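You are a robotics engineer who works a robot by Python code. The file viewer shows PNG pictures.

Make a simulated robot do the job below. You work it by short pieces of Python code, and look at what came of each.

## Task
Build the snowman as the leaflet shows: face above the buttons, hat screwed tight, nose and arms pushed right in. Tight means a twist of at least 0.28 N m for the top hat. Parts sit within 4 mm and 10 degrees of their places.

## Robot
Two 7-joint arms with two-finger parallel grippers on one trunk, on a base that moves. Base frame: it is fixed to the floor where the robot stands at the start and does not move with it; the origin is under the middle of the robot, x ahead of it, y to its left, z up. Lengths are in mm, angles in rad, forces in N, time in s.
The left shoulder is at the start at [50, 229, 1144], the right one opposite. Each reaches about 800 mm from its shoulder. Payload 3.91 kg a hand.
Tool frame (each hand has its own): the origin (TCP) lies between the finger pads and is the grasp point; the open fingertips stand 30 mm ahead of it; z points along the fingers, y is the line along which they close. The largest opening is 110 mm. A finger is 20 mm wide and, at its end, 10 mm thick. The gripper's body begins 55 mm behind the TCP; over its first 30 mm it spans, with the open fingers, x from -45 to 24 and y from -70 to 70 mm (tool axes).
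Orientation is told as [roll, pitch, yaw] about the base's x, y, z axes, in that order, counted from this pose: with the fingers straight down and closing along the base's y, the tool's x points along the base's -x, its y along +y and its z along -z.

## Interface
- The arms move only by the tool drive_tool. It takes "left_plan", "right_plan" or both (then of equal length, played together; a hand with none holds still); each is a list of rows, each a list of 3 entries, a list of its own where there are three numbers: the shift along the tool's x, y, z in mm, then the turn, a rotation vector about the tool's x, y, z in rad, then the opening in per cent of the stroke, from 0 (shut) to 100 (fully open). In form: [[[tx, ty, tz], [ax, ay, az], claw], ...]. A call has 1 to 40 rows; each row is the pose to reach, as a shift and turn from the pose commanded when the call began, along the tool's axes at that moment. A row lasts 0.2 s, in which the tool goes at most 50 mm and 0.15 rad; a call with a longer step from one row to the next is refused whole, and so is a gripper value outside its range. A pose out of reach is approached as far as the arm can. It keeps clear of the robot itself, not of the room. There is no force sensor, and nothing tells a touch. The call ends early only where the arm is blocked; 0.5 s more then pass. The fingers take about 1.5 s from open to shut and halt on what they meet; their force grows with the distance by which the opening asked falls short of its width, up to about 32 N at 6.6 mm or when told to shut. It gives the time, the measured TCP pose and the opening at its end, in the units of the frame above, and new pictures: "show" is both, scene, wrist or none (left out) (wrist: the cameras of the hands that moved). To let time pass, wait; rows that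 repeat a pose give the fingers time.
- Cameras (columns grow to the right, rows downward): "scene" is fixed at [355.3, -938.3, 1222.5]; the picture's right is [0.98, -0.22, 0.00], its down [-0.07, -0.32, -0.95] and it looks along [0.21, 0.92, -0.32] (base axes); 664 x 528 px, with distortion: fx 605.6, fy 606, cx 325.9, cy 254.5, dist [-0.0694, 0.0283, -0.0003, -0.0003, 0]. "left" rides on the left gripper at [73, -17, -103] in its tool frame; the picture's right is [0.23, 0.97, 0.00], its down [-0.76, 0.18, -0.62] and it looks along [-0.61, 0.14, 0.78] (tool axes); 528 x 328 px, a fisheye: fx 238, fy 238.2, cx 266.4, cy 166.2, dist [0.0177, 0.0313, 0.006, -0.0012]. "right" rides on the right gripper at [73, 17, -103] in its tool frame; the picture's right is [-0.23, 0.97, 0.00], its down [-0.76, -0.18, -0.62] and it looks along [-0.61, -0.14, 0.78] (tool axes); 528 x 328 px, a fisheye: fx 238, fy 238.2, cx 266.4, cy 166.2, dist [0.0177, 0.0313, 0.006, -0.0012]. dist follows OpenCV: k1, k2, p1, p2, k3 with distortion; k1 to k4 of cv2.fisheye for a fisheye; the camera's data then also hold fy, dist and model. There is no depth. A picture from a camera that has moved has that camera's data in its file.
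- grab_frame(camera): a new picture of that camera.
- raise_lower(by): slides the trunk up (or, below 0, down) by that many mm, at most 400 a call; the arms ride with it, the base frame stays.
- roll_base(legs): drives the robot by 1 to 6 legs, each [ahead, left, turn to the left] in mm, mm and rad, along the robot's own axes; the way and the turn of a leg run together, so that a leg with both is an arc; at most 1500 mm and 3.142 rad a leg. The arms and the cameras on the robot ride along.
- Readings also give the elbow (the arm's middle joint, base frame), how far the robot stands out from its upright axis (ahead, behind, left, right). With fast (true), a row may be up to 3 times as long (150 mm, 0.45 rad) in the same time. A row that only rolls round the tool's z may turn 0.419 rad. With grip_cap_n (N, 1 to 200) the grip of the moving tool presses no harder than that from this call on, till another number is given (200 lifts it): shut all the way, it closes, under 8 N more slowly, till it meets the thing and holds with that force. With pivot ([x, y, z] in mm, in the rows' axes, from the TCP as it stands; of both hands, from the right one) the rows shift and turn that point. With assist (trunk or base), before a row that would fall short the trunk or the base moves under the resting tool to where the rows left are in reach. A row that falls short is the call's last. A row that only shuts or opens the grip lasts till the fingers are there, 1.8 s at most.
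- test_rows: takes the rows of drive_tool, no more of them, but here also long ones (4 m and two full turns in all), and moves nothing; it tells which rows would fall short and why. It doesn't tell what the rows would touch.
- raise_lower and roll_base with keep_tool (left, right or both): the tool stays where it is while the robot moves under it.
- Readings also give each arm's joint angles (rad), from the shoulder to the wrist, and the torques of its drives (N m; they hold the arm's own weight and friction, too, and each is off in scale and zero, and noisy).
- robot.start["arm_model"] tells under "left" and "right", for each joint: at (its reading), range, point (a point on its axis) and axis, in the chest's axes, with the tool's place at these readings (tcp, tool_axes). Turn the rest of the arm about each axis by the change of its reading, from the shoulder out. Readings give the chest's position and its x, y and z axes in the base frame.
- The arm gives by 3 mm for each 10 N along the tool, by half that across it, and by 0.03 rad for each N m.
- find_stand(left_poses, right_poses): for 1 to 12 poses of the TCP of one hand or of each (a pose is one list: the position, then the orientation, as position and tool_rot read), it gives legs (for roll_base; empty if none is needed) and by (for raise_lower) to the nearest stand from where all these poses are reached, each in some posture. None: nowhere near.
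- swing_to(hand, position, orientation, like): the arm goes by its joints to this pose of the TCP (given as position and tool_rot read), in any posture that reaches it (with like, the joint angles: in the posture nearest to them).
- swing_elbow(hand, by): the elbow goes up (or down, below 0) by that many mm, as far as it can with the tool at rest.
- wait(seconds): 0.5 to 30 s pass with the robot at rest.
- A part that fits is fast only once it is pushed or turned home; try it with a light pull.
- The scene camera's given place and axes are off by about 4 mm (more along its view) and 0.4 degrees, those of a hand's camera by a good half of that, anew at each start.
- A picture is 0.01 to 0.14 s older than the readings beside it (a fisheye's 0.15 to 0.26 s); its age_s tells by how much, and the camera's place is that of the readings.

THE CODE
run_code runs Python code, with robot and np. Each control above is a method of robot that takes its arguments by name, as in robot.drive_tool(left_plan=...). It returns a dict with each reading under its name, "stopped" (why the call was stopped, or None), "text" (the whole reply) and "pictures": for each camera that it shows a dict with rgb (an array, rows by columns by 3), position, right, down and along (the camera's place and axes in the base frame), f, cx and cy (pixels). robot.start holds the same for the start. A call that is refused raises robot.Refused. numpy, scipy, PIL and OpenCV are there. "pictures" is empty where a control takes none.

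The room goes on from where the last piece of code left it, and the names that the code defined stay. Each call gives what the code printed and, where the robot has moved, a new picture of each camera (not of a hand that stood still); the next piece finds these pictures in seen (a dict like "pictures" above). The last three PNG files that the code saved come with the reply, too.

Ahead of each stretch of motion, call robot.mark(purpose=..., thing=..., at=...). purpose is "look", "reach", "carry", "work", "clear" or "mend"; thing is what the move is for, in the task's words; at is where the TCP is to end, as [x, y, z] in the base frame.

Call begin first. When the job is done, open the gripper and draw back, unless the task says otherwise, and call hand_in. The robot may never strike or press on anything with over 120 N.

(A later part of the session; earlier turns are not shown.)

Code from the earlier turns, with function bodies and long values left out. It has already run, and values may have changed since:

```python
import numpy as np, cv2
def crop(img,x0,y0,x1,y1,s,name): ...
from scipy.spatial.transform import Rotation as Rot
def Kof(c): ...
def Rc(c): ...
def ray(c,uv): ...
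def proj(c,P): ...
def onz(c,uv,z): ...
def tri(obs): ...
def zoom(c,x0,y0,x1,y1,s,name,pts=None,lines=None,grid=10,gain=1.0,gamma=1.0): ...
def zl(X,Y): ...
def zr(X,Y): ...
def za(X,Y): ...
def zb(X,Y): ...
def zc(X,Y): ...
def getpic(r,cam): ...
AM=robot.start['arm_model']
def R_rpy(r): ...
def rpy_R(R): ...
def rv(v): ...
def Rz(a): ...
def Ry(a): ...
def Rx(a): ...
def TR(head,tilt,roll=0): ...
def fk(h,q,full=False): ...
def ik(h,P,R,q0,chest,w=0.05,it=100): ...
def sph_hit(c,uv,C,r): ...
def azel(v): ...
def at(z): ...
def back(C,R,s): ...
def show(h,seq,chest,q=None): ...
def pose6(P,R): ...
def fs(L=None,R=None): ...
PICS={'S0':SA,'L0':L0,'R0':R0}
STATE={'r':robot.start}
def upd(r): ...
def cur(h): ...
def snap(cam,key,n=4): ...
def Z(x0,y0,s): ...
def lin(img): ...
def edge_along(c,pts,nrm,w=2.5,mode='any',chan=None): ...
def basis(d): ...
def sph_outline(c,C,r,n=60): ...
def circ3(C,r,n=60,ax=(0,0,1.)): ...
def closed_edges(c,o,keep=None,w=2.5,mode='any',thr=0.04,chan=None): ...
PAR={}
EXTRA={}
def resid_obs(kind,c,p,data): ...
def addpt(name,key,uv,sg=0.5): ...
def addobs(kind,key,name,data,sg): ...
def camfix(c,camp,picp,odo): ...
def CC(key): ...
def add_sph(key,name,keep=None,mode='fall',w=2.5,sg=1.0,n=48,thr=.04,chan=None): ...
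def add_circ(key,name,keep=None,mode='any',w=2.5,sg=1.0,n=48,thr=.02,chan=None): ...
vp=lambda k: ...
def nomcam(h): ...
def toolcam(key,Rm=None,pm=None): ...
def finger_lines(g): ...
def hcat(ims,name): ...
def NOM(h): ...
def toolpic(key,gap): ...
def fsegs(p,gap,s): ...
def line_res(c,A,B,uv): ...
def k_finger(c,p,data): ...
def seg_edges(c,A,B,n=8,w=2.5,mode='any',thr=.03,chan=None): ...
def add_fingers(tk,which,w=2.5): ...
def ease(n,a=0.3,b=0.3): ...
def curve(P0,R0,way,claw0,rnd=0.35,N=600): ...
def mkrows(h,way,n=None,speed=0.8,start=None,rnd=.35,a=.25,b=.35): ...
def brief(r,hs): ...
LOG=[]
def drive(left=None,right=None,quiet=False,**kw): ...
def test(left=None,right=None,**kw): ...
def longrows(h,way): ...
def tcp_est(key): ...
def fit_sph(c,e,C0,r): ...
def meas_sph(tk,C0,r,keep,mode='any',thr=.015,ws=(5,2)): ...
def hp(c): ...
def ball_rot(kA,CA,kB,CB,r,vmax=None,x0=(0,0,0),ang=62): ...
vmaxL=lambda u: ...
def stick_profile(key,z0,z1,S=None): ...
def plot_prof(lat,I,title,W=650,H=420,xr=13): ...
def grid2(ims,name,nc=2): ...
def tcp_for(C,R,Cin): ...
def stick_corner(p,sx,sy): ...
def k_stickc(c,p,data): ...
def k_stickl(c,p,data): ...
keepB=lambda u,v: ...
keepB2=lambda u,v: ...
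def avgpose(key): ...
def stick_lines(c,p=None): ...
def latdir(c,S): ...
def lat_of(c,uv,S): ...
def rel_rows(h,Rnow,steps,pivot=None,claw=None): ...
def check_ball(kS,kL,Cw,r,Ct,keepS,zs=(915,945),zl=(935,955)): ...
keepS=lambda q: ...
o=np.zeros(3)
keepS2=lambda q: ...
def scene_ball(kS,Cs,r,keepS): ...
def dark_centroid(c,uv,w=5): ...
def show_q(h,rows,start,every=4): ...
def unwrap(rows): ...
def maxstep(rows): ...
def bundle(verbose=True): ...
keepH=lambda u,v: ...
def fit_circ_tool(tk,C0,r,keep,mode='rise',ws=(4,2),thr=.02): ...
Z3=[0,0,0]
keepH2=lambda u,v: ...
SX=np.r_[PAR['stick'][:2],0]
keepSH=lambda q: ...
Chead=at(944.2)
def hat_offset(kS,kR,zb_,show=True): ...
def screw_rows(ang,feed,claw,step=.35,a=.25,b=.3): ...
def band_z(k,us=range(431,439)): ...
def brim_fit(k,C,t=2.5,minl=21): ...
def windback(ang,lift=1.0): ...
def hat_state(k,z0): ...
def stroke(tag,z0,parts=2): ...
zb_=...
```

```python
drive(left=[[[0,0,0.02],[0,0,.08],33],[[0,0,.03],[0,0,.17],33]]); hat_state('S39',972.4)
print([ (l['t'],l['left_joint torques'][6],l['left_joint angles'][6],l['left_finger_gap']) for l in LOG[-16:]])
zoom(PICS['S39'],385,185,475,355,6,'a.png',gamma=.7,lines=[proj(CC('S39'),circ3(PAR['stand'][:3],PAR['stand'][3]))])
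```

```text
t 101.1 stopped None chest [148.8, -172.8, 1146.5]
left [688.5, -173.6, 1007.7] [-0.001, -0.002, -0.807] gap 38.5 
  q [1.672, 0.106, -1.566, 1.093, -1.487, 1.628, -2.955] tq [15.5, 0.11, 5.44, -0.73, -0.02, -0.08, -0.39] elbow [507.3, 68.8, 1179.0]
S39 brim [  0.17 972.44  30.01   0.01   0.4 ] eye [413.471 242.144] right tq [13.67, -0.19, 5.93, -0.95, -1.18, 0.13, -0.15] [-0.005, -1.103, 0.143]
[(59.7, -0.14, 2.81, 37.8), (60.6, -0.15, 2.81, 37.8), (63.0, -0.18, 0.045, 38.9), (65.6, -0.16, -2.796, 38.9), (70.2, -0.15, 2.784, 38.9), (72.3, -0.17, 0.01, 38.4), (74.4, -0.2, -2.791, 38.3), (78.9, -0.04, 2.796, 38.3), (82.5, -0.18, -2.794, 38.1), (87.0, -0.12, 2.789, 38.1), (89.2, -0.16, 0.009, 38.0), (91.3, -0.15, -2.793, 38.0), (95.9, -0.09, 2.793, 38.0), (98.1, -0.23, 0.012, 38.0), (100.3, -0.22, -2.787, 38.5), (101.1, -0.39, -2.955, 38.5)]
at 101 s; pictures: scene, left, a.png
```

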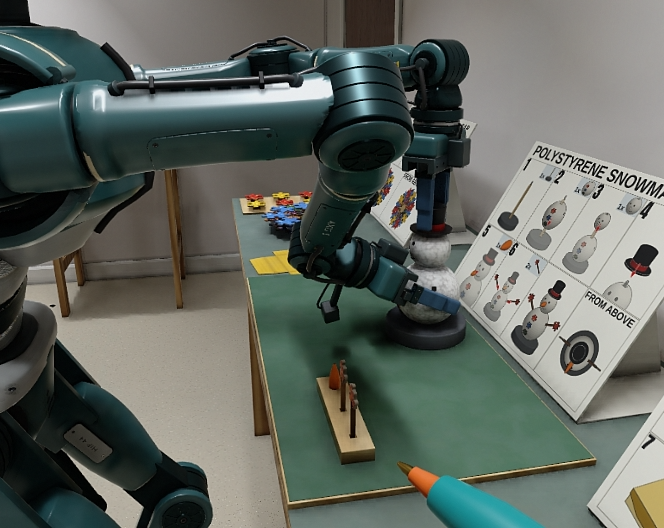

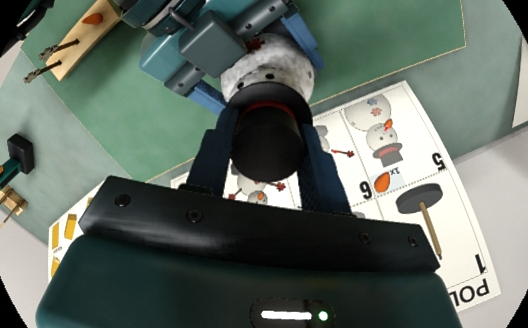

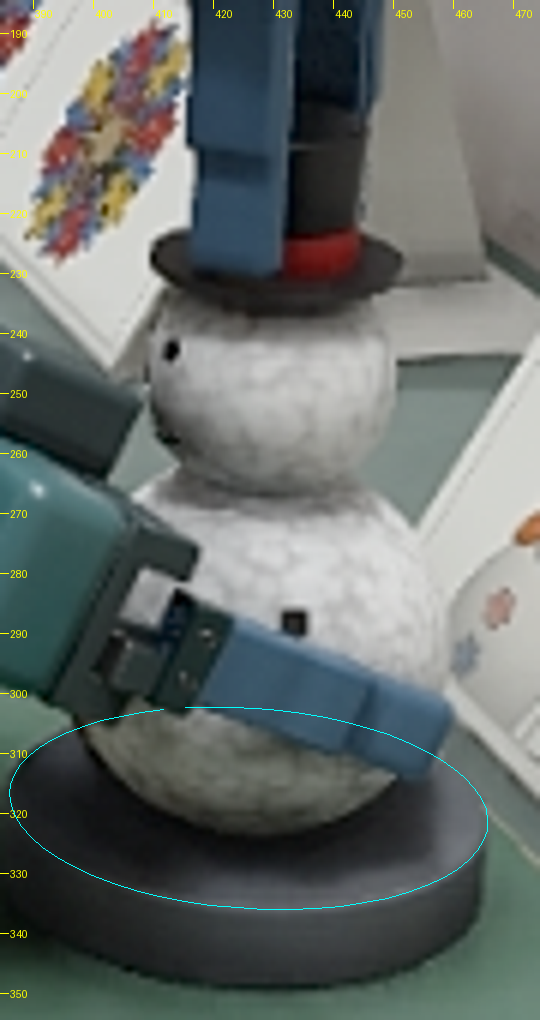

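```python
drive(left=windback(1.1,0.0)); hat_state('S40',972.4)
for i in range(2):
    drive(left=[[[0,0,0.01],[0,0,.09],33],[[0,0,.02],[0,0,.18],33]]); hat_state(f'S41_{i}',972.4)
    if STATE['r']['left_joint torques'][6]<-.55: break
```

```text
t 103.2 stopped None chest [149.5, -172.7, 1141.2]
left [688.5, -173.2, 1007.9] [-0.007, 0.0, 0.293] gap 38.5 
  q [1.71, 0.106, -1.618, 1.093, -1.429, 1.6, -1.861] tq [16.58, 0.31, 5.94, -1.47, -0.04, -0.04, -0.06] elbow [508.2, 64.2, 1180.6]
S40 brim [  0.14 972.47  30.02   0.     0.48] eye [413.553 241.881] right tq [12.96, 0.68, 4.79, -0.89, -0.8, 0.59, -0.04] [-0.003, -1.101, 0.146]
t 104.1 stopped None chest [149.5, -172.5, 1141.2]
left [688.9, -173.3, 1008.0] [-0.004, 0.002, 0.119] gap 38.2 
  q [1.707, 0.101, -1.611, 1.084, -1.435, 1.611, -2.037] tq [17.05, -0.34, 6.38, -0.5, 0.26, -0.24, -0.35] elbow [506.7, 64.8, 1182.3]
S41_0 brim [  0.13 972.46  30.05   0.01   0.41] eye [413.507 241.847] right tq [13.13, 0.82, 5.03, -0.7, -0.72, 0.39, -0.09] [-0.003, -1.101, 0.146]
t 104.9 stopped None chest [149.2, -172.6, 1141.2]
left [689.5, -172.4, 1007.8] [0.0, 0.005, -0.065] gap 38.6 
  q [1.703, 0.098, -1.606, 1.077, -1.442, 1.618, -2.225] tq [15.59, 0.01, 5.85, -1.74, -0.27, -0.51, -0.17] elbow [508.5, 66.7, 1182.4]
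S41_1 brim [  0.13 972.44  30.03   0.01   0.36] eye [413.535 241.869] right tq [12.86, 1.01, 4.93, -0.83, -1.0, 0.37, -0.04] [-0.003, -1.101, 0.146]
at 105 s; pictures: scene, left
```

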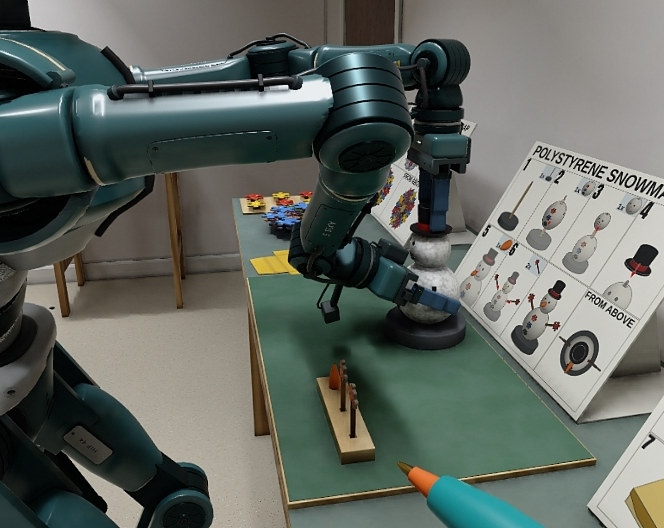

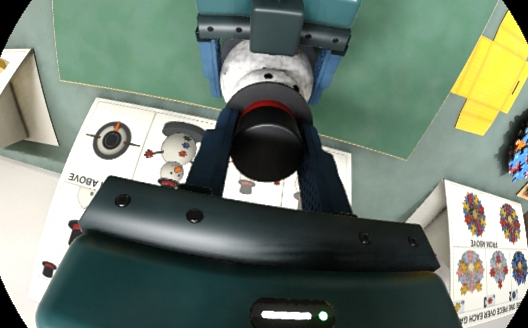

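```python
drive(left=[[Z3,Z3,0],[[0,0,0.01],[0,0,.06],0],[[0,0,.02],[0,0,.13],0]]); hat_state('S42',972.4)
```

```text
t 106.1 stopped None chest [149.4, -172.7, 1141.3]
left [689.4, -172.6, 1007.8] [0.001, 0.003, -0.186] gap 37.8 
  q [1.702, 0.101, -1.602, 1.082, -1.447, 1.618, -2.344] tq [15.38, -0.31, 5.52, -1.14, -0.07, 0.03, -0.49] elbow [508.9, 66.6, 1181.9]
S42 brim [  0.13 972.41  30.01   0.01   0.4 ] eye [413.534 242.001] right tq [13.13, 0.36, 4.81, -0.97, -0.69, 0.55, -0.05] [-0.003, -1.101, 0.146]
at 106 s; pictures: scene, left
```

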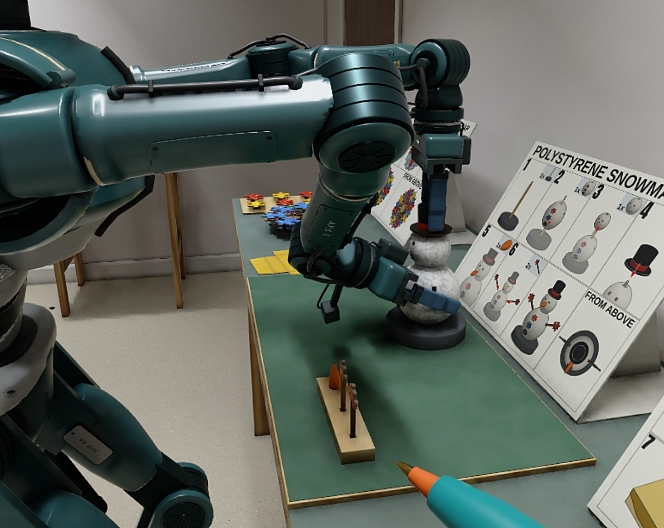

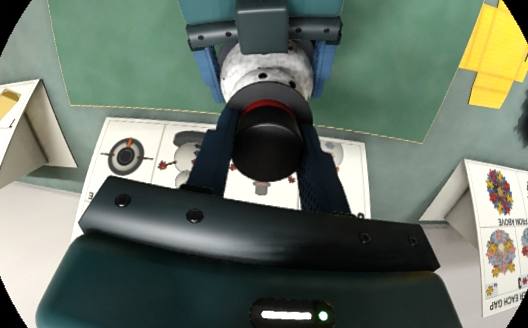

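```python
drive(left=[[[0,0,0.01],[0,0,.06],0],[[0,0,.02],[0,0,.12],0]]); hat_state('S43',972.4)
snap('left','L43'); zoom(PICS['L43'],200,10,330,130,8,'a.png',gamma=.8)
```

```text
t 106.7 stopped None chest [149.4, -172.7, 1141.2]
left [689.3, -172.6, 1007.8] [0.002, 0.002, -0.304] gap 37.8 
  q [1.7, 0.099, -1.599, 1.08, -1.45, 1.62, -2.461] tq [14.88, -0.45, 5.46, -1.02, -0.14, 0.05, -0.52] elbow [508.9, 66.6, 1181.9]
S43 brim [  0.11 972.37  30.03   0.01   0.33] eye [413.557 241.965] right tq [13.45, 0.69, 5.15, -0.71, -0.71, 0.42, -0.08] [-0.003, -1.101, 0.146]
at 107 s; pictures: scene, left, a.png
```

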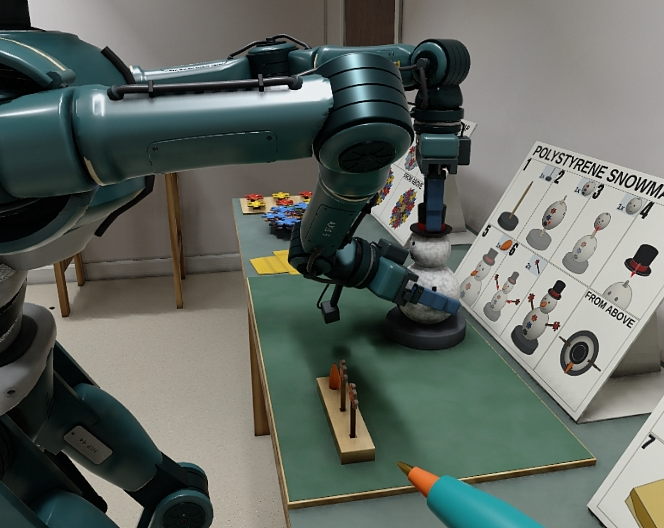

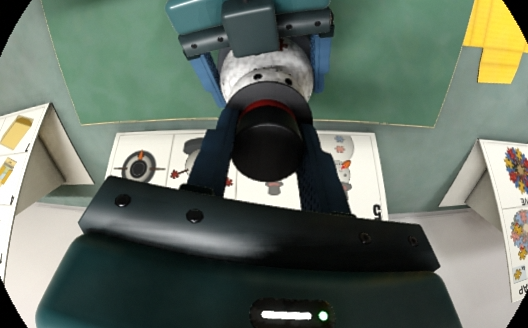

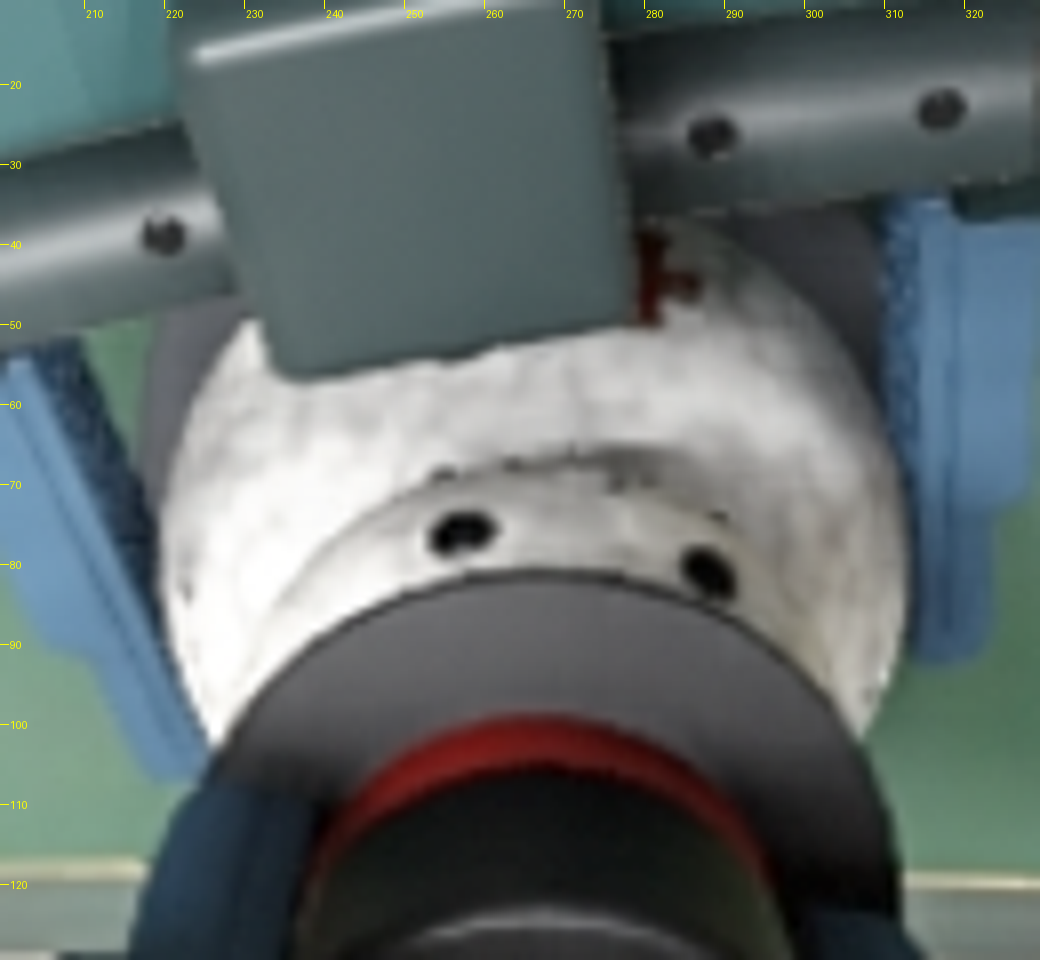

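```python
drive(left=[[[0,0,0.01],[0,0,.08],0],[[0,0,.02],[0,0,.16],0]]); hat_state('S44',972.4)
snap('left','L44'); snap('right','R44')
for k in('L28','L31' if 'L31' in PICS else 'L28'): pass
c=PICS['L28']; zoom(c,380,50,520,150,9,'a.png',gamma=.8)
zoom(PICS['L22'],80,60,160,160,9,'b.png',gamma=.8)
```

```text
t 107.5 stopped None chest [149.4, -172.8, 1141.2]
left [689.4, -172.6, 1007.7] [-0.002, 0.001, -0.468] gap 37.8 
  q [1.696, 0.101, -1.592, 1.082, -1.456, 1.623, -2.623] tq [15.1, 0.15, 4.97, -1.12, 0.09, 0.06, -0.51] elbow [506.9, 67.7, 1178.6]
S44 brim [  0.17 972.39  29.99   0.01   0.36] eye [413.52 241.94] right tq [13.03, 0.39, 4.79, -1.04, -0.73, 0.66, -0.14] [-0.003, -1.101, 0.142]
at 107 s; pictures: scene, left, a.png, b.png
```

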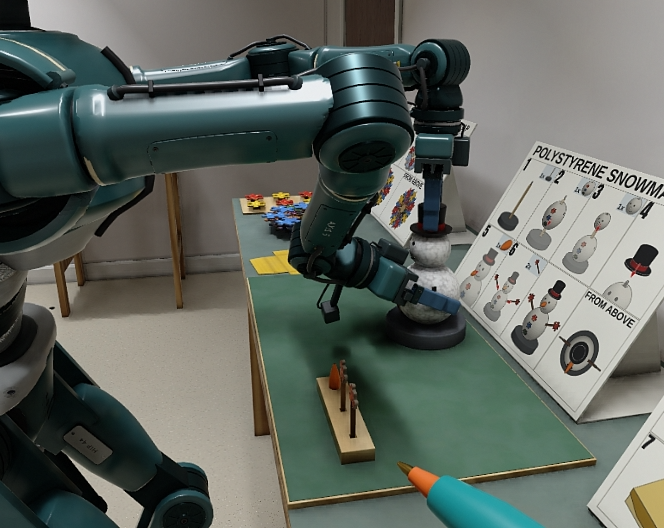

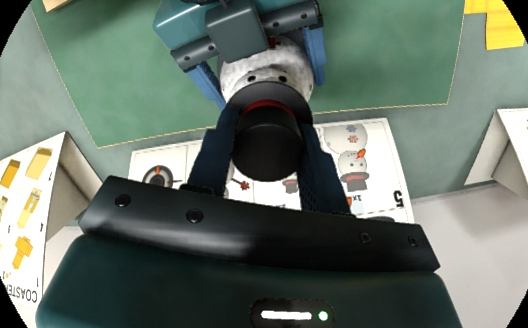

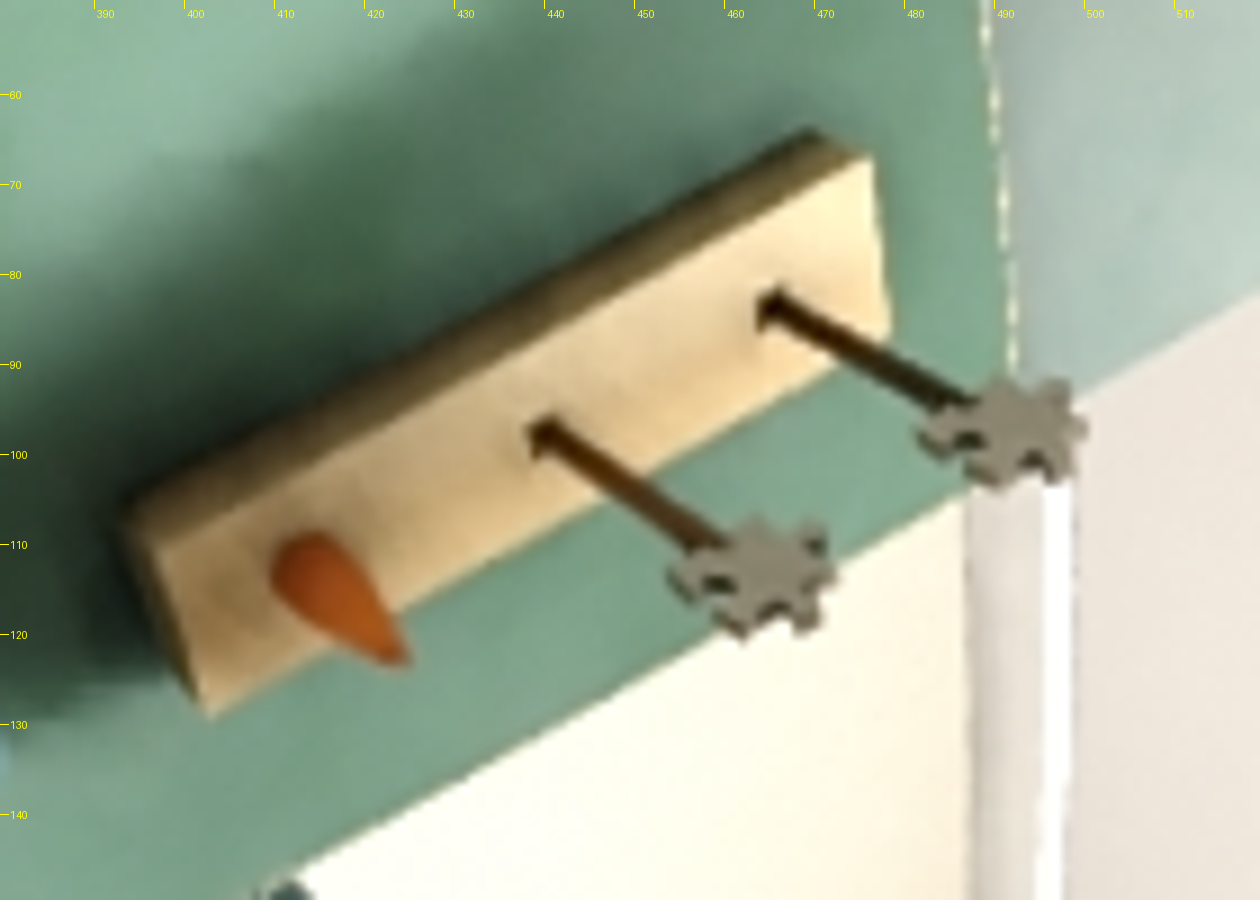

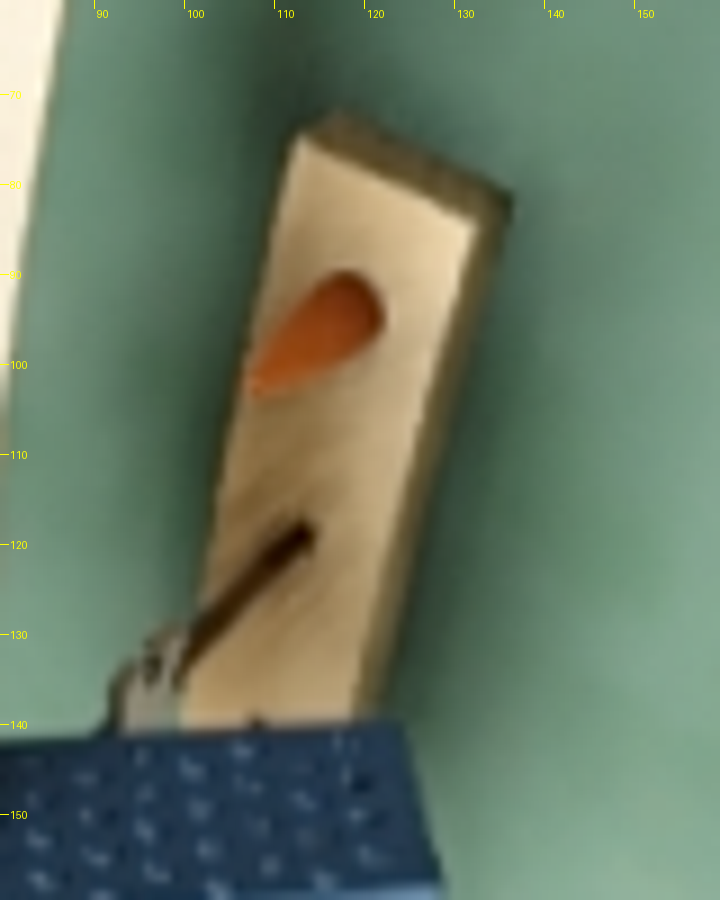

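```python
def scan(h,P,R,chest,n=60,seed=0):
    m=AM[h]; lo,hi=np.array(m['range']).T; rng=np.random.default_rng(seed); out=[]
    for i in range(n):
        q0=lo+(hi-lo)*rng.uniform(.1,.9,7); q,ep,er,el=ik(h,P,R,q0,chest,w=0,it=40)
        if ep<1 and er<.01: out.append((np.minimum(q-lo,hi-q).min(),q,el))
    return out
def best(h,P,R,chest,cfg=1,n=50):
    o_=[x for x in scan(h,P,R,chest,n) if np.sign(x[1][5])==cfg and x[2][2]>900 and x[1][2]<0]
    if not o_: return None
    b=max(o_,key=lambda x:x[0]); return round(b[0],2),np.round(b[1],2),np.round(b[2])
ch=np.array([149,-172.5,1142.])
for h in('right','left'):
  for dz in(0,):
    for hd,tl in[(-11,90),(-11,75),(-11,60)]:
        Rn=TR(hd,tl); P=back(Chead-(Rz(-11)@[33,0,0]),Rn,40)
        print(h,dz,hd,tl,'A',best(h,P,Rn,ch+[0,0,dz],1),'\n      B',best(h,P,Rn,ch+[0,0,dz],-1))
```

```text
right 0 -11 90 A (np.float64(0.1), array([ 1.  ,  0.13, -1.7 ,  1.79,  2.56,  1.9 , -1.51]), array([ 458., -422.,  972.])) 
      B (np.float64(0.19), array([ 0.86,  0.14, -1.56,  1.79, -0.72, -1.82,  1.51]), array([ 434., -425.,  940.]))
right 0 -11 75 A (np.float64(0.24), array([ 1.84, -0.16, -2.25,  1.88, -2.5 ,  1.75, -0.68]), array([ 495., -337., 1210.])) 
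      B (np.float64(0.12), array([ 0.93,  0.13, -1.47,  1.88, -0.39, -1.89,  1.46]), array([ 449., -423.,  959.]))
right 0 -11 60 A (np.float64(0.34), array([ 1.93, -0.06, -2.15,  1.9 , -2.29,  1.52, -0.81]), array([ 491., -367., 1241.])) 
      B (np.float64(0.39), array([ 1.86, -0.01, -2.09,  1.9 ,  0.79, -1.59,  2.27]), array([ 499., -381., 1221.]))
left 0 -11 90 A (np.float64(0.37), array([ 0.99,  0.45, -1.7 ,  2.03,  2.49,  1.45, -1.48]), array([438., 174., 983.])) 
      B (np.float64(0.48), array([ 0.81,  0.46, -1.51,  2.03, -0.73, -1.34,  1.53]), array([407., 176., 944.]))
left 0 -11 75 A None 
      B (np.float64(0.39), array([ 1.12,  0.45, -1.64,  2.12, -0.22, -1.5 ,  1.56]), array([ 457.,  174., 1016.]))
left 0 -11 60 A (np.float64(0.23), array([ 2.03,  0.15, -2.3 ,  2.12, -2.64,  1.21, -0.87]), array([ 482.,   87., 1266.])) 
      B (np.float64(0.39), array([ 0.68,  0.28, -1.01,  2.12, -0.07, -1.56,  0.91]), array([398., 125., 913.]))
at 107 s; pictures: none, as the robot has not moved
```

```python
z=Z(380,50,9)
for n,uv in {'nose tip':z(406,660),'arm1 base':z(546,436),'arm2 base':z(774,307),'rack c4':z(162,550),'rack c3':z(209,717),'rack c2':z(872,158),'rack c1':z(891,340)}.items(): addpt(n,'L28',uv,0.6)
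z=Z(80,60,9)
for n,uv in {'nose tip':z(254,392),'arm1 base':z(303,534),'rack c3':z(299,134),'rack c4':z(477,224)}.items(): addpt(n,'L22',uv,0.6)
bundle(['nose tip','arm1 base','arm2 base','rack c1','rack c2','rack c3','rack c4','stick','bodyS'])
v=(PAR['rack c3']+PAR['rack c4']-PAR['rack c1']-PAR['rack c2']); ryaw=np.degrees(np.arctan2(v[1],v[0]))-90; print('rack yaw',ryaw)
SX=np.r_[PAR['stick'][:2],0]; Chead=at(944.2); Cbody=at(874.8)
NB=np.r_[PAR['nose tip'][:2],PAR['rack c1'][2]]
fdir=Rz(-11)@[1,0,0]
P,R=cur('right')
for al in(0,8,15):
    Rp=TR(ryaw,-al); Rn=TR(-11,90-al)
    way=[(P-R[:,2]*75,R),(back(NB+[0,0,70],Rp,33),Rp),(back(NB,Rp,33),Rp),(back(NB+[0,0,90],Rp,33),Rp),(back(Chead-fdir*110+[0,-30,10],TR(-7,50),33),TR(-7,50)),(back(Chead-fdir*65,Rn,33),Rn),(back(Chead-fdir*28,Rn,33),Rn)]
    print(al,end=' '); test(right=longrows('right',way))
```

```text
scene [ 4.2  2.3 -2.6 -4.4  1.3  6.4] +- [2.3 2.  2.3 2.  2.5 3.2]
left [-0.8 -0.1 -0.4  4.2  4.5 -2.2] +- [0.3 0.5 0.6 2.5 2.  1.2]
right [-1.3 -0.7  1.4  3.4  3.9  2.3] +- [0.4 0.6 0.6 2.9 2.3 1.7]
odo [ 1.7 -2.2 -3.5] +- [1.2 1.1 2.8]
nose tip   [ 512.5 -315.4  856.1] +- [0.8 0.8 0.9]
arm1 base  [ 510.5 -365.6  823.2] +- [0.9 0.9 1. ]
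arm2 base  [ 508.2 -416.2  823.3] +- [0.9 0.9 1. ]
rack c1    [ 489.  -440.4  823.6] +- [1.  1.  0.9]
rack c2    [ 525.3 -442.2  823.6] +- [1.  1.  0.9]
rack c3    [ 495.4 -289.1  823.6] +- [0.8 0.8 0.9]
rack c4    [ 531.7 -291.   823.6] +- [0.9 0.9 0.9]
stick      [ 689.5 -173.9  963.6  -11.1    9.9] +- [0.6 0.6 0.9 2.2 0.2]
bodyS      [ 689.6 -173.8  875.2   47.1] +- [0.6 0.6 0.8 0.2]
  big resid R1 screw tip 0.86
  big resid S0 head 1.06
rack yaw -2.442483982278887
0 every row is in reach
8 every row is in reach
15 every row is in reach
at 107 s; pictures: scene
```

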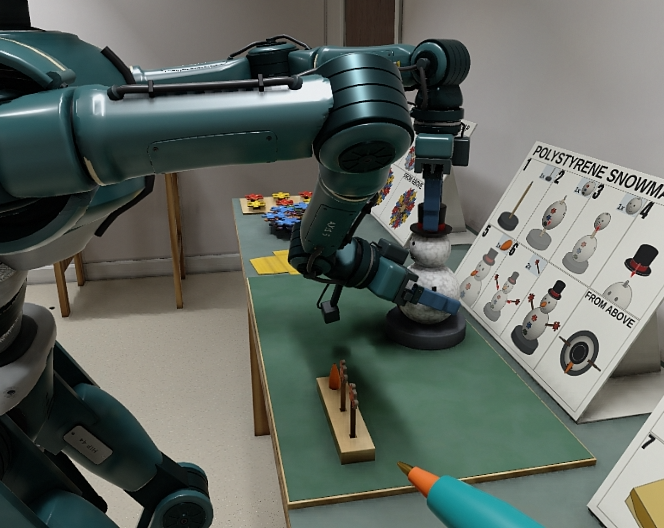

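```python
AL=8.; Rp=TR(ryaw,-AL)
robot.mark(purpose='clear',thing='snowman body',at=[float(x) for x in P-R[:,2]*75])
drive(right=[[Z3,Z3,100]])
P,R=cur('right')
Ppre=back(NB+[0,0,62],Rp,34)
rows=mkrows('right',[(P-R[:,2]*78+[0,0,3],R,100),(np.array([560,-255,955.]),TR(3,25),30),(Ppre,Rp,27)],start=(P,R),rnd=.5,speed=.8); print(len(rows),[round(x[2]) for x in rows])
r=test(right=rows)
if 'fall short' not in r['text'] and STATE['r']['right_finger_gap']>105:
    robot.mark(purpose='reach',thing='nose',at=[float(x) for x in back(NB,Rp,34)])
    drive(right=rows)
    snap('right','R45'); snap('scene','S45'); snap('left','L45')
    c=CC('R45'); zoom(c,130,20,340,170,6,'a.png',pts=proj(c,[PAR[n] for n in('nose tip','arm1 base','arm2 base','rack c1','rack c2','rack c3','rack c4')]),grid=20)
    zoom(CC('S45'),380,190,480,355,7,'b.png')
```

```text
t 108.0 stopped None chest [149.3, -172.7, 1141.2]
right [679.1, -174.3, 881.6] [-0.005, -1.102, 0.151] gap 109.9 
  q [1.682, 0.124, -2.286, 1.787, -2.861, 1.21, -0.944] tq [13.78, 1.02, 4.85, -0.66, -0.78, 0.49, -0.04] elbow [505.3, -431.1, 1166.7]
17 [100, 100, 99, 94, 83, 71, 60, 49, 41, 34, 30, 29, 28, 28, 27, 27, 27]
every row is in reach
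t 111.8 stopped None chest [147.7, -173.1, 1142.2]
right [517.7, -316.1, 917.9] [0.001, 0.136, -0.048] gap 30.8 
  q [1.929, 0.644, -2.115, 2.019, -1.295, 1.199, -1.885] tq [11.78, -0.26, 5.19, -0.59, 0.06, 0.05, 0.03] elbow [445.1, -575.1, 1223.4]
at 112 s; pictures: scene, right, a.png, b.png
```

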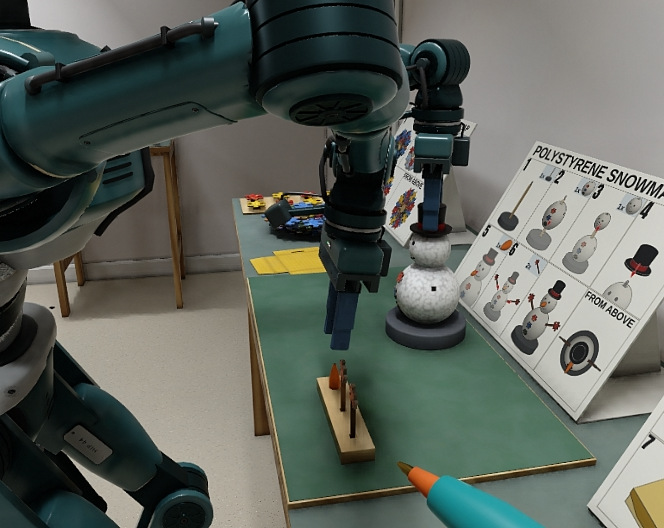

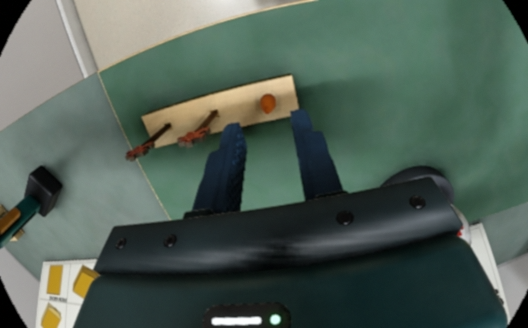

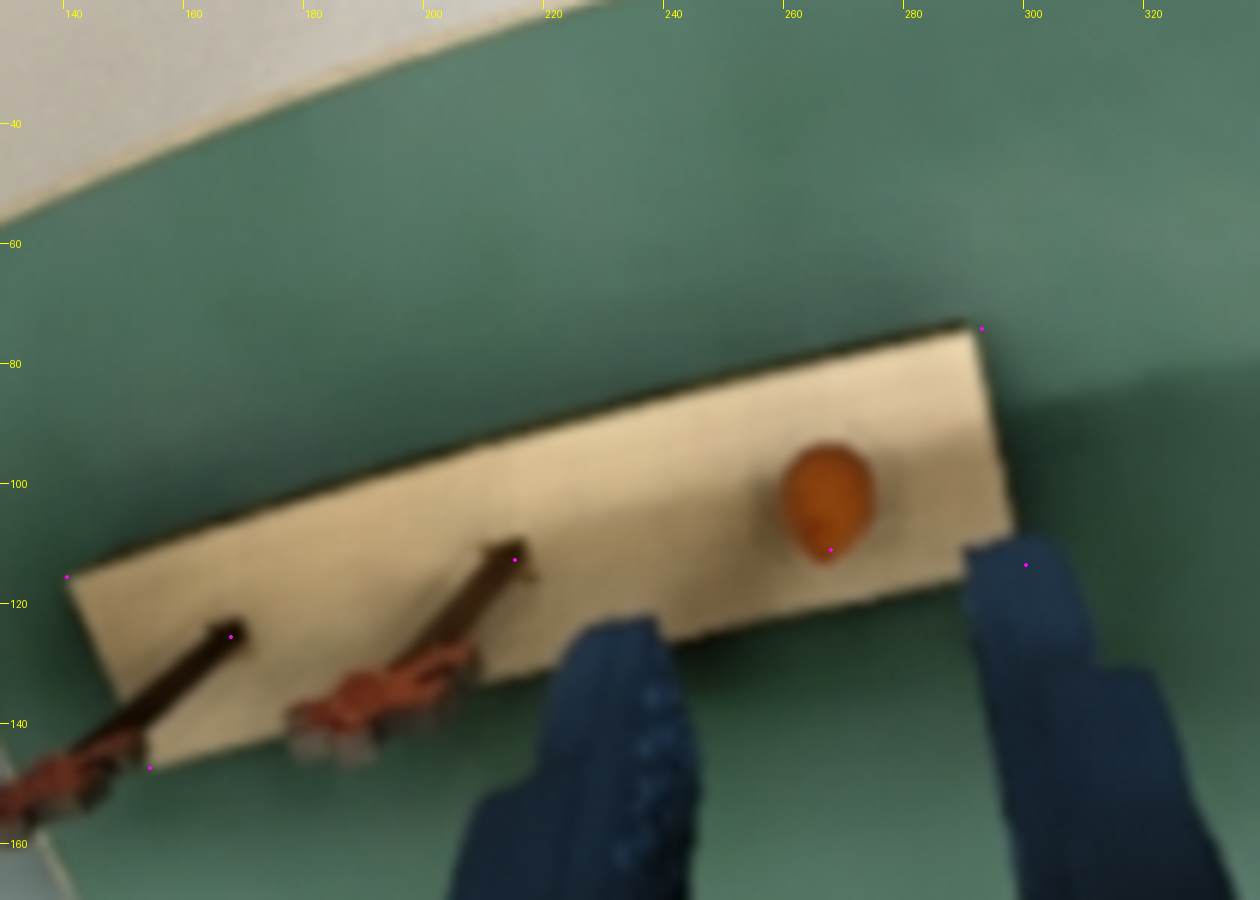

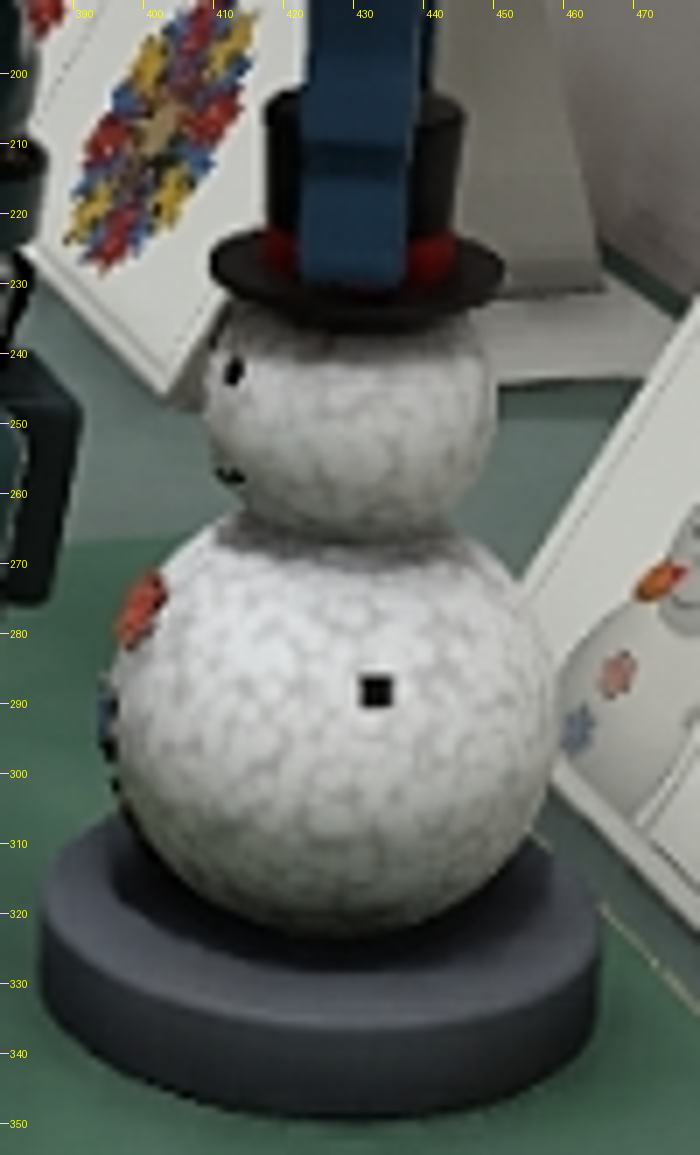

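```python
z=Z(130,20,6)
for n,uv in {'nose tip':z(824,549),'arm1 base':z(510,562),'arm2 base':z(228,636),'rack c1':z(69,581),'rack c2':z(146,770),'rack c3':z(973,331)}.items(): addpt(n,'R45',uv,0.5)
PAR['nosebase']=np.r_[NB[:2],NB[2]+3,6.7]
EXTRA['nose']=lambda g:np.r_[(g['nosebase'][:2]-g['nose tip'][:2])/.3,(g['nosebase'][2]-g['rack c1'][2]-3)/1.0]
bundle(False)
for w in(2.5,1.5):
    add_circ('R45','nosebase',lambda u,v:v<103,w=w,mode='rise',n=24); bundle(['nose tip','nosebase','arm1 base','arm2 base','rack c1'] if w<2 else False)
NB=np.r_[PAR['nosebase'][:2],PAR['rack c1'][2]]
P,R=tcp_est('R45'); print(P,cur('right')[0],R.T@(NB-P))
drive(right=mkrows('right',[(back(NB+[0,0,28],Rp,34.5),Rp,25),(back(NB,Rp,34.5),Rp,22)],n=7,start=(P,R),b=.5))
snap('right','R46'); snap('scene','S46')
P,R=avgpose('R46')
c=CC('R46'); zoom(c,200,50,340,170,8,'a.png',pts=proj(c,[PAR[n] for n in('nose tip','arm1 base','arm2 base','rack c1','rack c2','rack c3','rack c4')]),lines=[proj(c,circ3(PAR['nosebase'][:3],PAR['nosebase'][3]))],grid=20)
c=CC('S46'); zoom(c,305,335,365,415,12,'b.png',lines=[proj(c,l@R.T+P) for l in finger_lines(24.5)],gamma=.8)
```

```text
scene [ 4.2  2.5 -2.8 -4.2  1.4  5.9] +- [2.3 2.  2.3 2.  2.5 3.2]
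left [-0.8 -0.2 -0.5  4.   4.8 -2.3] +- [0.3 0.5 0.6 2.4 2.  1.2]
right [-1.3 -0.7  1.2  3.5  4.   2.3] +- [0.4 0.6 0.6 2.9 2.2 1.6]
odo [ 1.6 -2.4 -3. ] +- [1.2 1.1 2.6]
nose tip   [ 512.4 -315.8  855.9] +- [0.6 0.6 0.9]
nosebase   [ 512.3 -315.8  826.4    6.9] +- [0.7 0.6 1.3 0.3]
arm1 base  [ 510.6 -366.   823.1] +- [0.7 0.7 0.9]
arm2 base  [ 508.1 -416.5  823.1] +- [0.8 0.8 0.9]
rack c1    [ 489.3 -440.5  823.4] +- [0.8 0.8 0.8]
  big resid R1 screw tip 0.86
  big resid S0 head 1.07
[ 518.721 -315.556  918.589] [ 517.7 -316.1  917.9] [-6.776 -0.827 95.123]
t 113.6 stopped None chest [147.7, -173.0, 1142.4]
right [515.1, -316.2, 857.1] [0.001, 0.144, -0.041] gap 25.3 
  q [1.808, 0.599, -2.189, 1.977, -1.414, 1.087, -1.864] tq [11.42, -0.54, 5.37, -0.63, 0.07, 0.05, 0.04] elbow [457.1, -564.0, 1193.2]
at 114 s; pictures: scene, right, a.png, b.png
```

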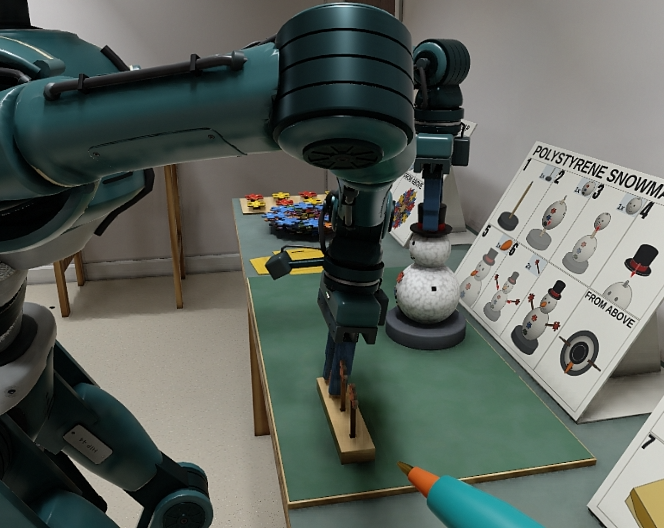

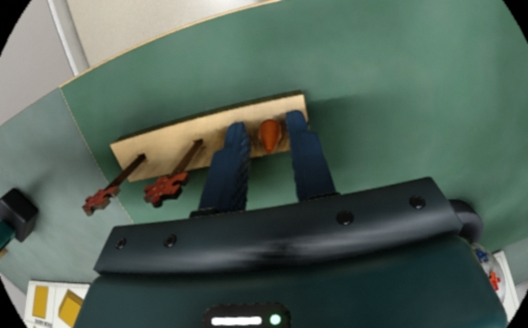

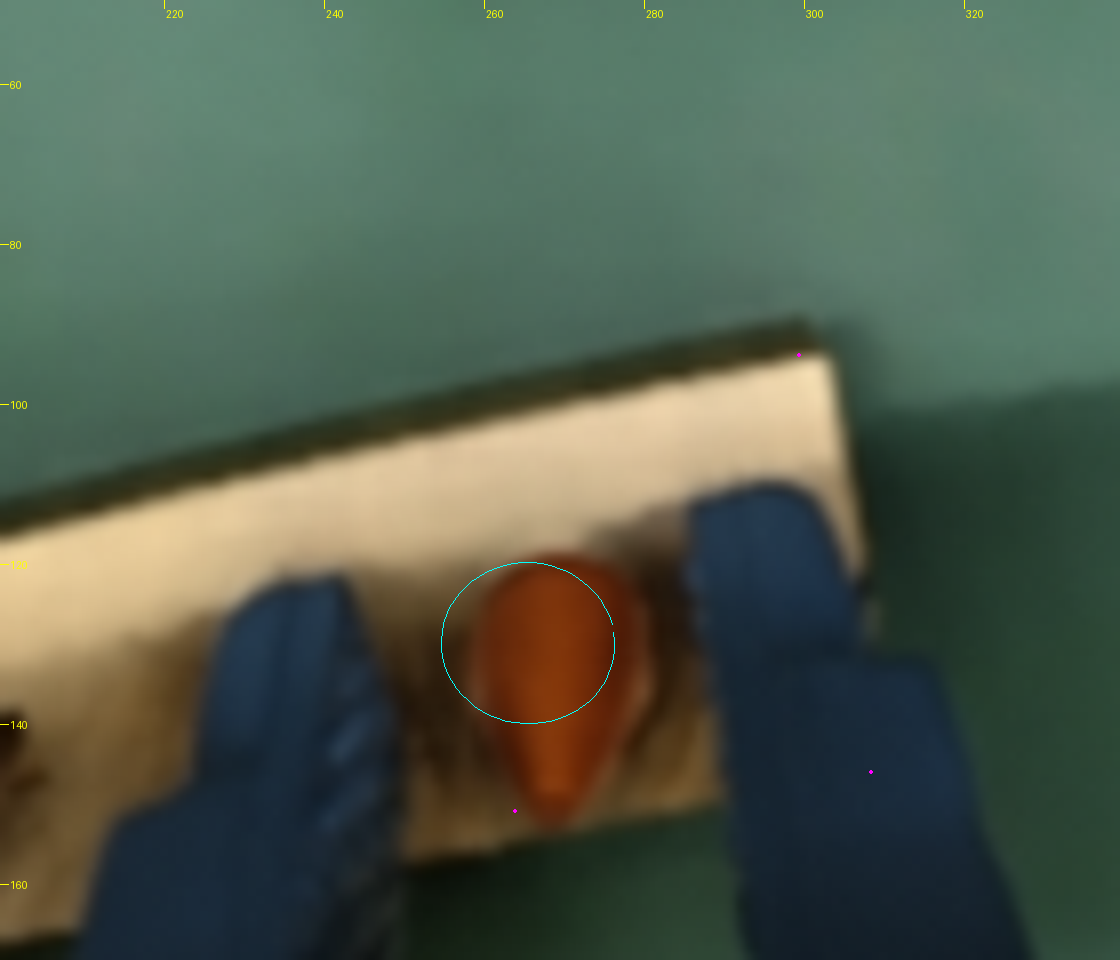

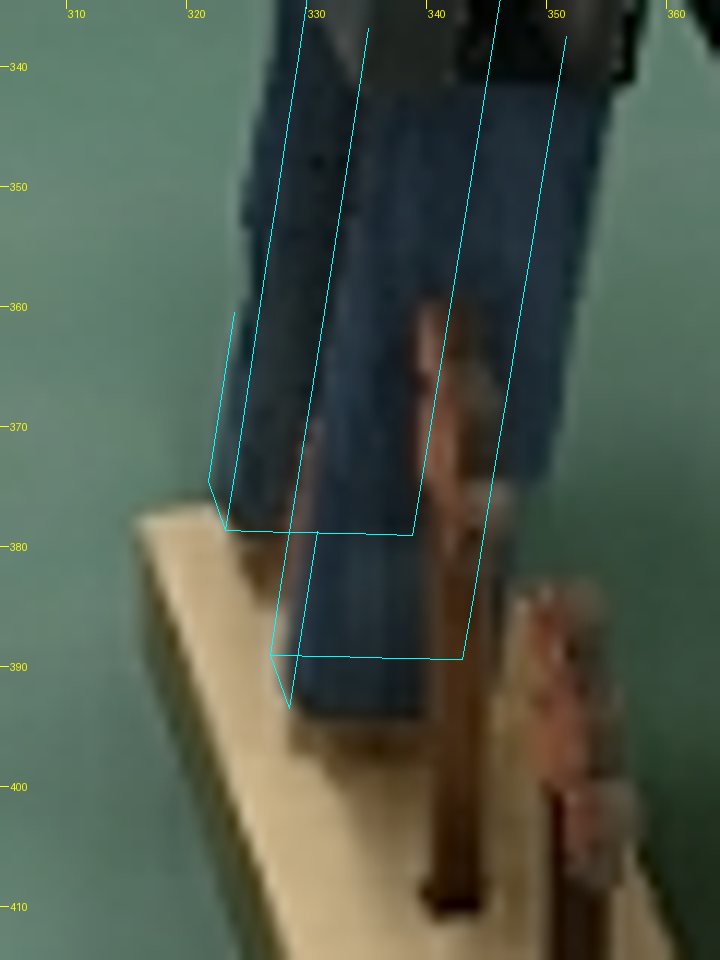

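```python
toolpic('R46',25.3); c=CC('TR46'); z=Z(200,50,8)
def tool_on_plane(c,uv,ax,val):
    d=ray(c,uv); return c['position']+d*(val-c['position'][ax])/d[ax]
nb=tool_on_plane(c,z(561,632),2,31); nt=tool_on_plane(c,z(552,812),2,1.5); print(nb,nt)
dy=float((nb[1]+nt[1])/2); dx=float(np.clip(nb[0]+.4,-2,2))
dr=[dx,dy,0]
drive(right=[[dr,Z3,20],[dr,Z3,0],[dr,Z3,0]])
snap('right','R47'); snap('scene','S47'); toolpic('R47',STATE['r']['right_finger_gap'])
zoom(CC('TR47'),200,50,340,170,8,'a.png',grid=20,gamma=.8)
```

```text
[ 0.022  1.478 31.   ] [3.194 1.109 1.5  ]
t 114.5 stopped None chest [147.7, -173.0, 1142.4]
right [516.4, -315.0, 857.4] [0.001, 0.143, -0.041] gap 12.4 
  q [1.808, 0.597, -2.189, 1.976, -1.414, 1.087, -1.861] tq [11.4, -0.43, 5.07, -0.41, 0.13, 0.05, -0.01] elbow [458.1, -566.3, 1191.6]
at 115 s; pictures: scene, right, a.png
```

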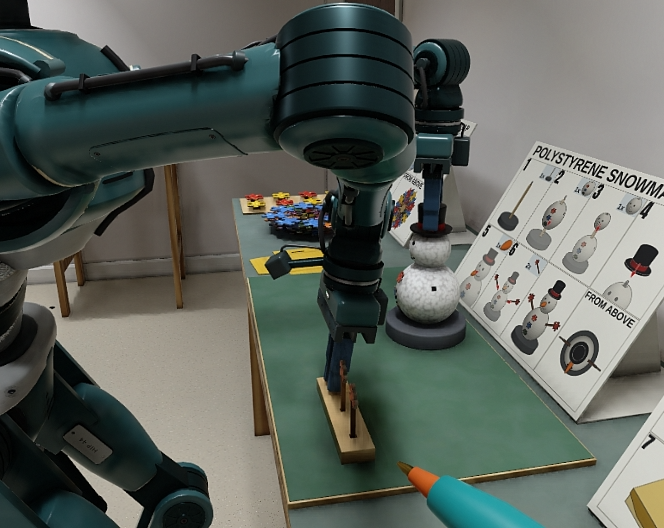

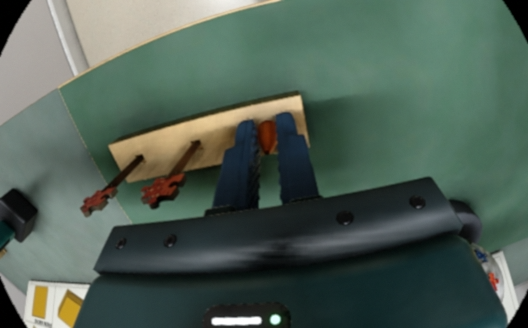

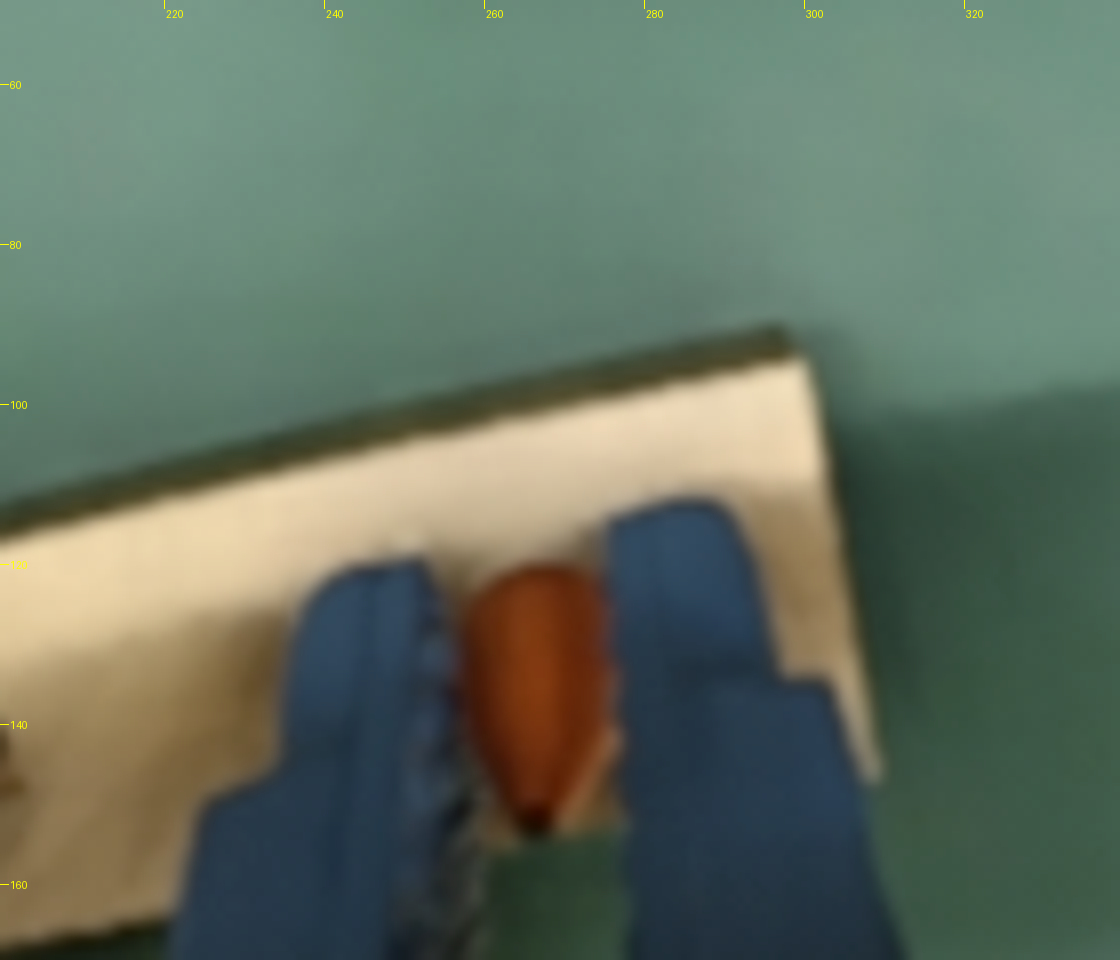

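```python
Rgn=Rot.from_matrix([tcp_est('R46')[1],PICS['R46']['R'],tcp_est('R47')[1],PICS['R47']['R']]).mean().as_matrix(); print(np.degrees(rpy_R(Rgn)))
Rn=Rz(-11-ryaw)@rv(Rz(ryaw)@[0,-np.pi/2,0])@Rgn; print(np.degrees(rpy_R(Rn)))
robot.mark(purpose='carry',thing='nose to the face',at=[float(x) for x in back(Chead-fdir*30,Rn,33)])
drive(right=rel_rows('right',Rgn,[([0,0,s],o) for s in(2,6,13,24,38,49,55)]))
snap('right','R48'); snap('scene','S48'); toolpic('R48',12.4)
hcat([zoom(CC('TR48'),230,85,310,165,8,None,grid=10,gamma=.8),zoom(CC('S48'),305,320,365,400,8,None,gamma=.8)],'a.png')
zoom(CC('R48'),180,60,320,130,9,'b.png',gamma=.8)
```

```text
[ 0.117  8.198 -2.387]
[ -0.269 -81.801 -10.618]
t 116.5 stopped None chest [147.8, -173.0, 1142.4]
right [516.9, -313.2, 912.1] [0.001, 0.144, -0.041] gap 12.4 
  q [1.908, 0.637, -2.112, 2.016, -1.309, 1.194, -1.878] tq [10.93, -0.89, 5.14, -1.18, 0.07, 0.02, -0.01] elbow [444.2, -573.0, 1218.8]
at 116 s; pictures: scene, right, a.png, b.png
```

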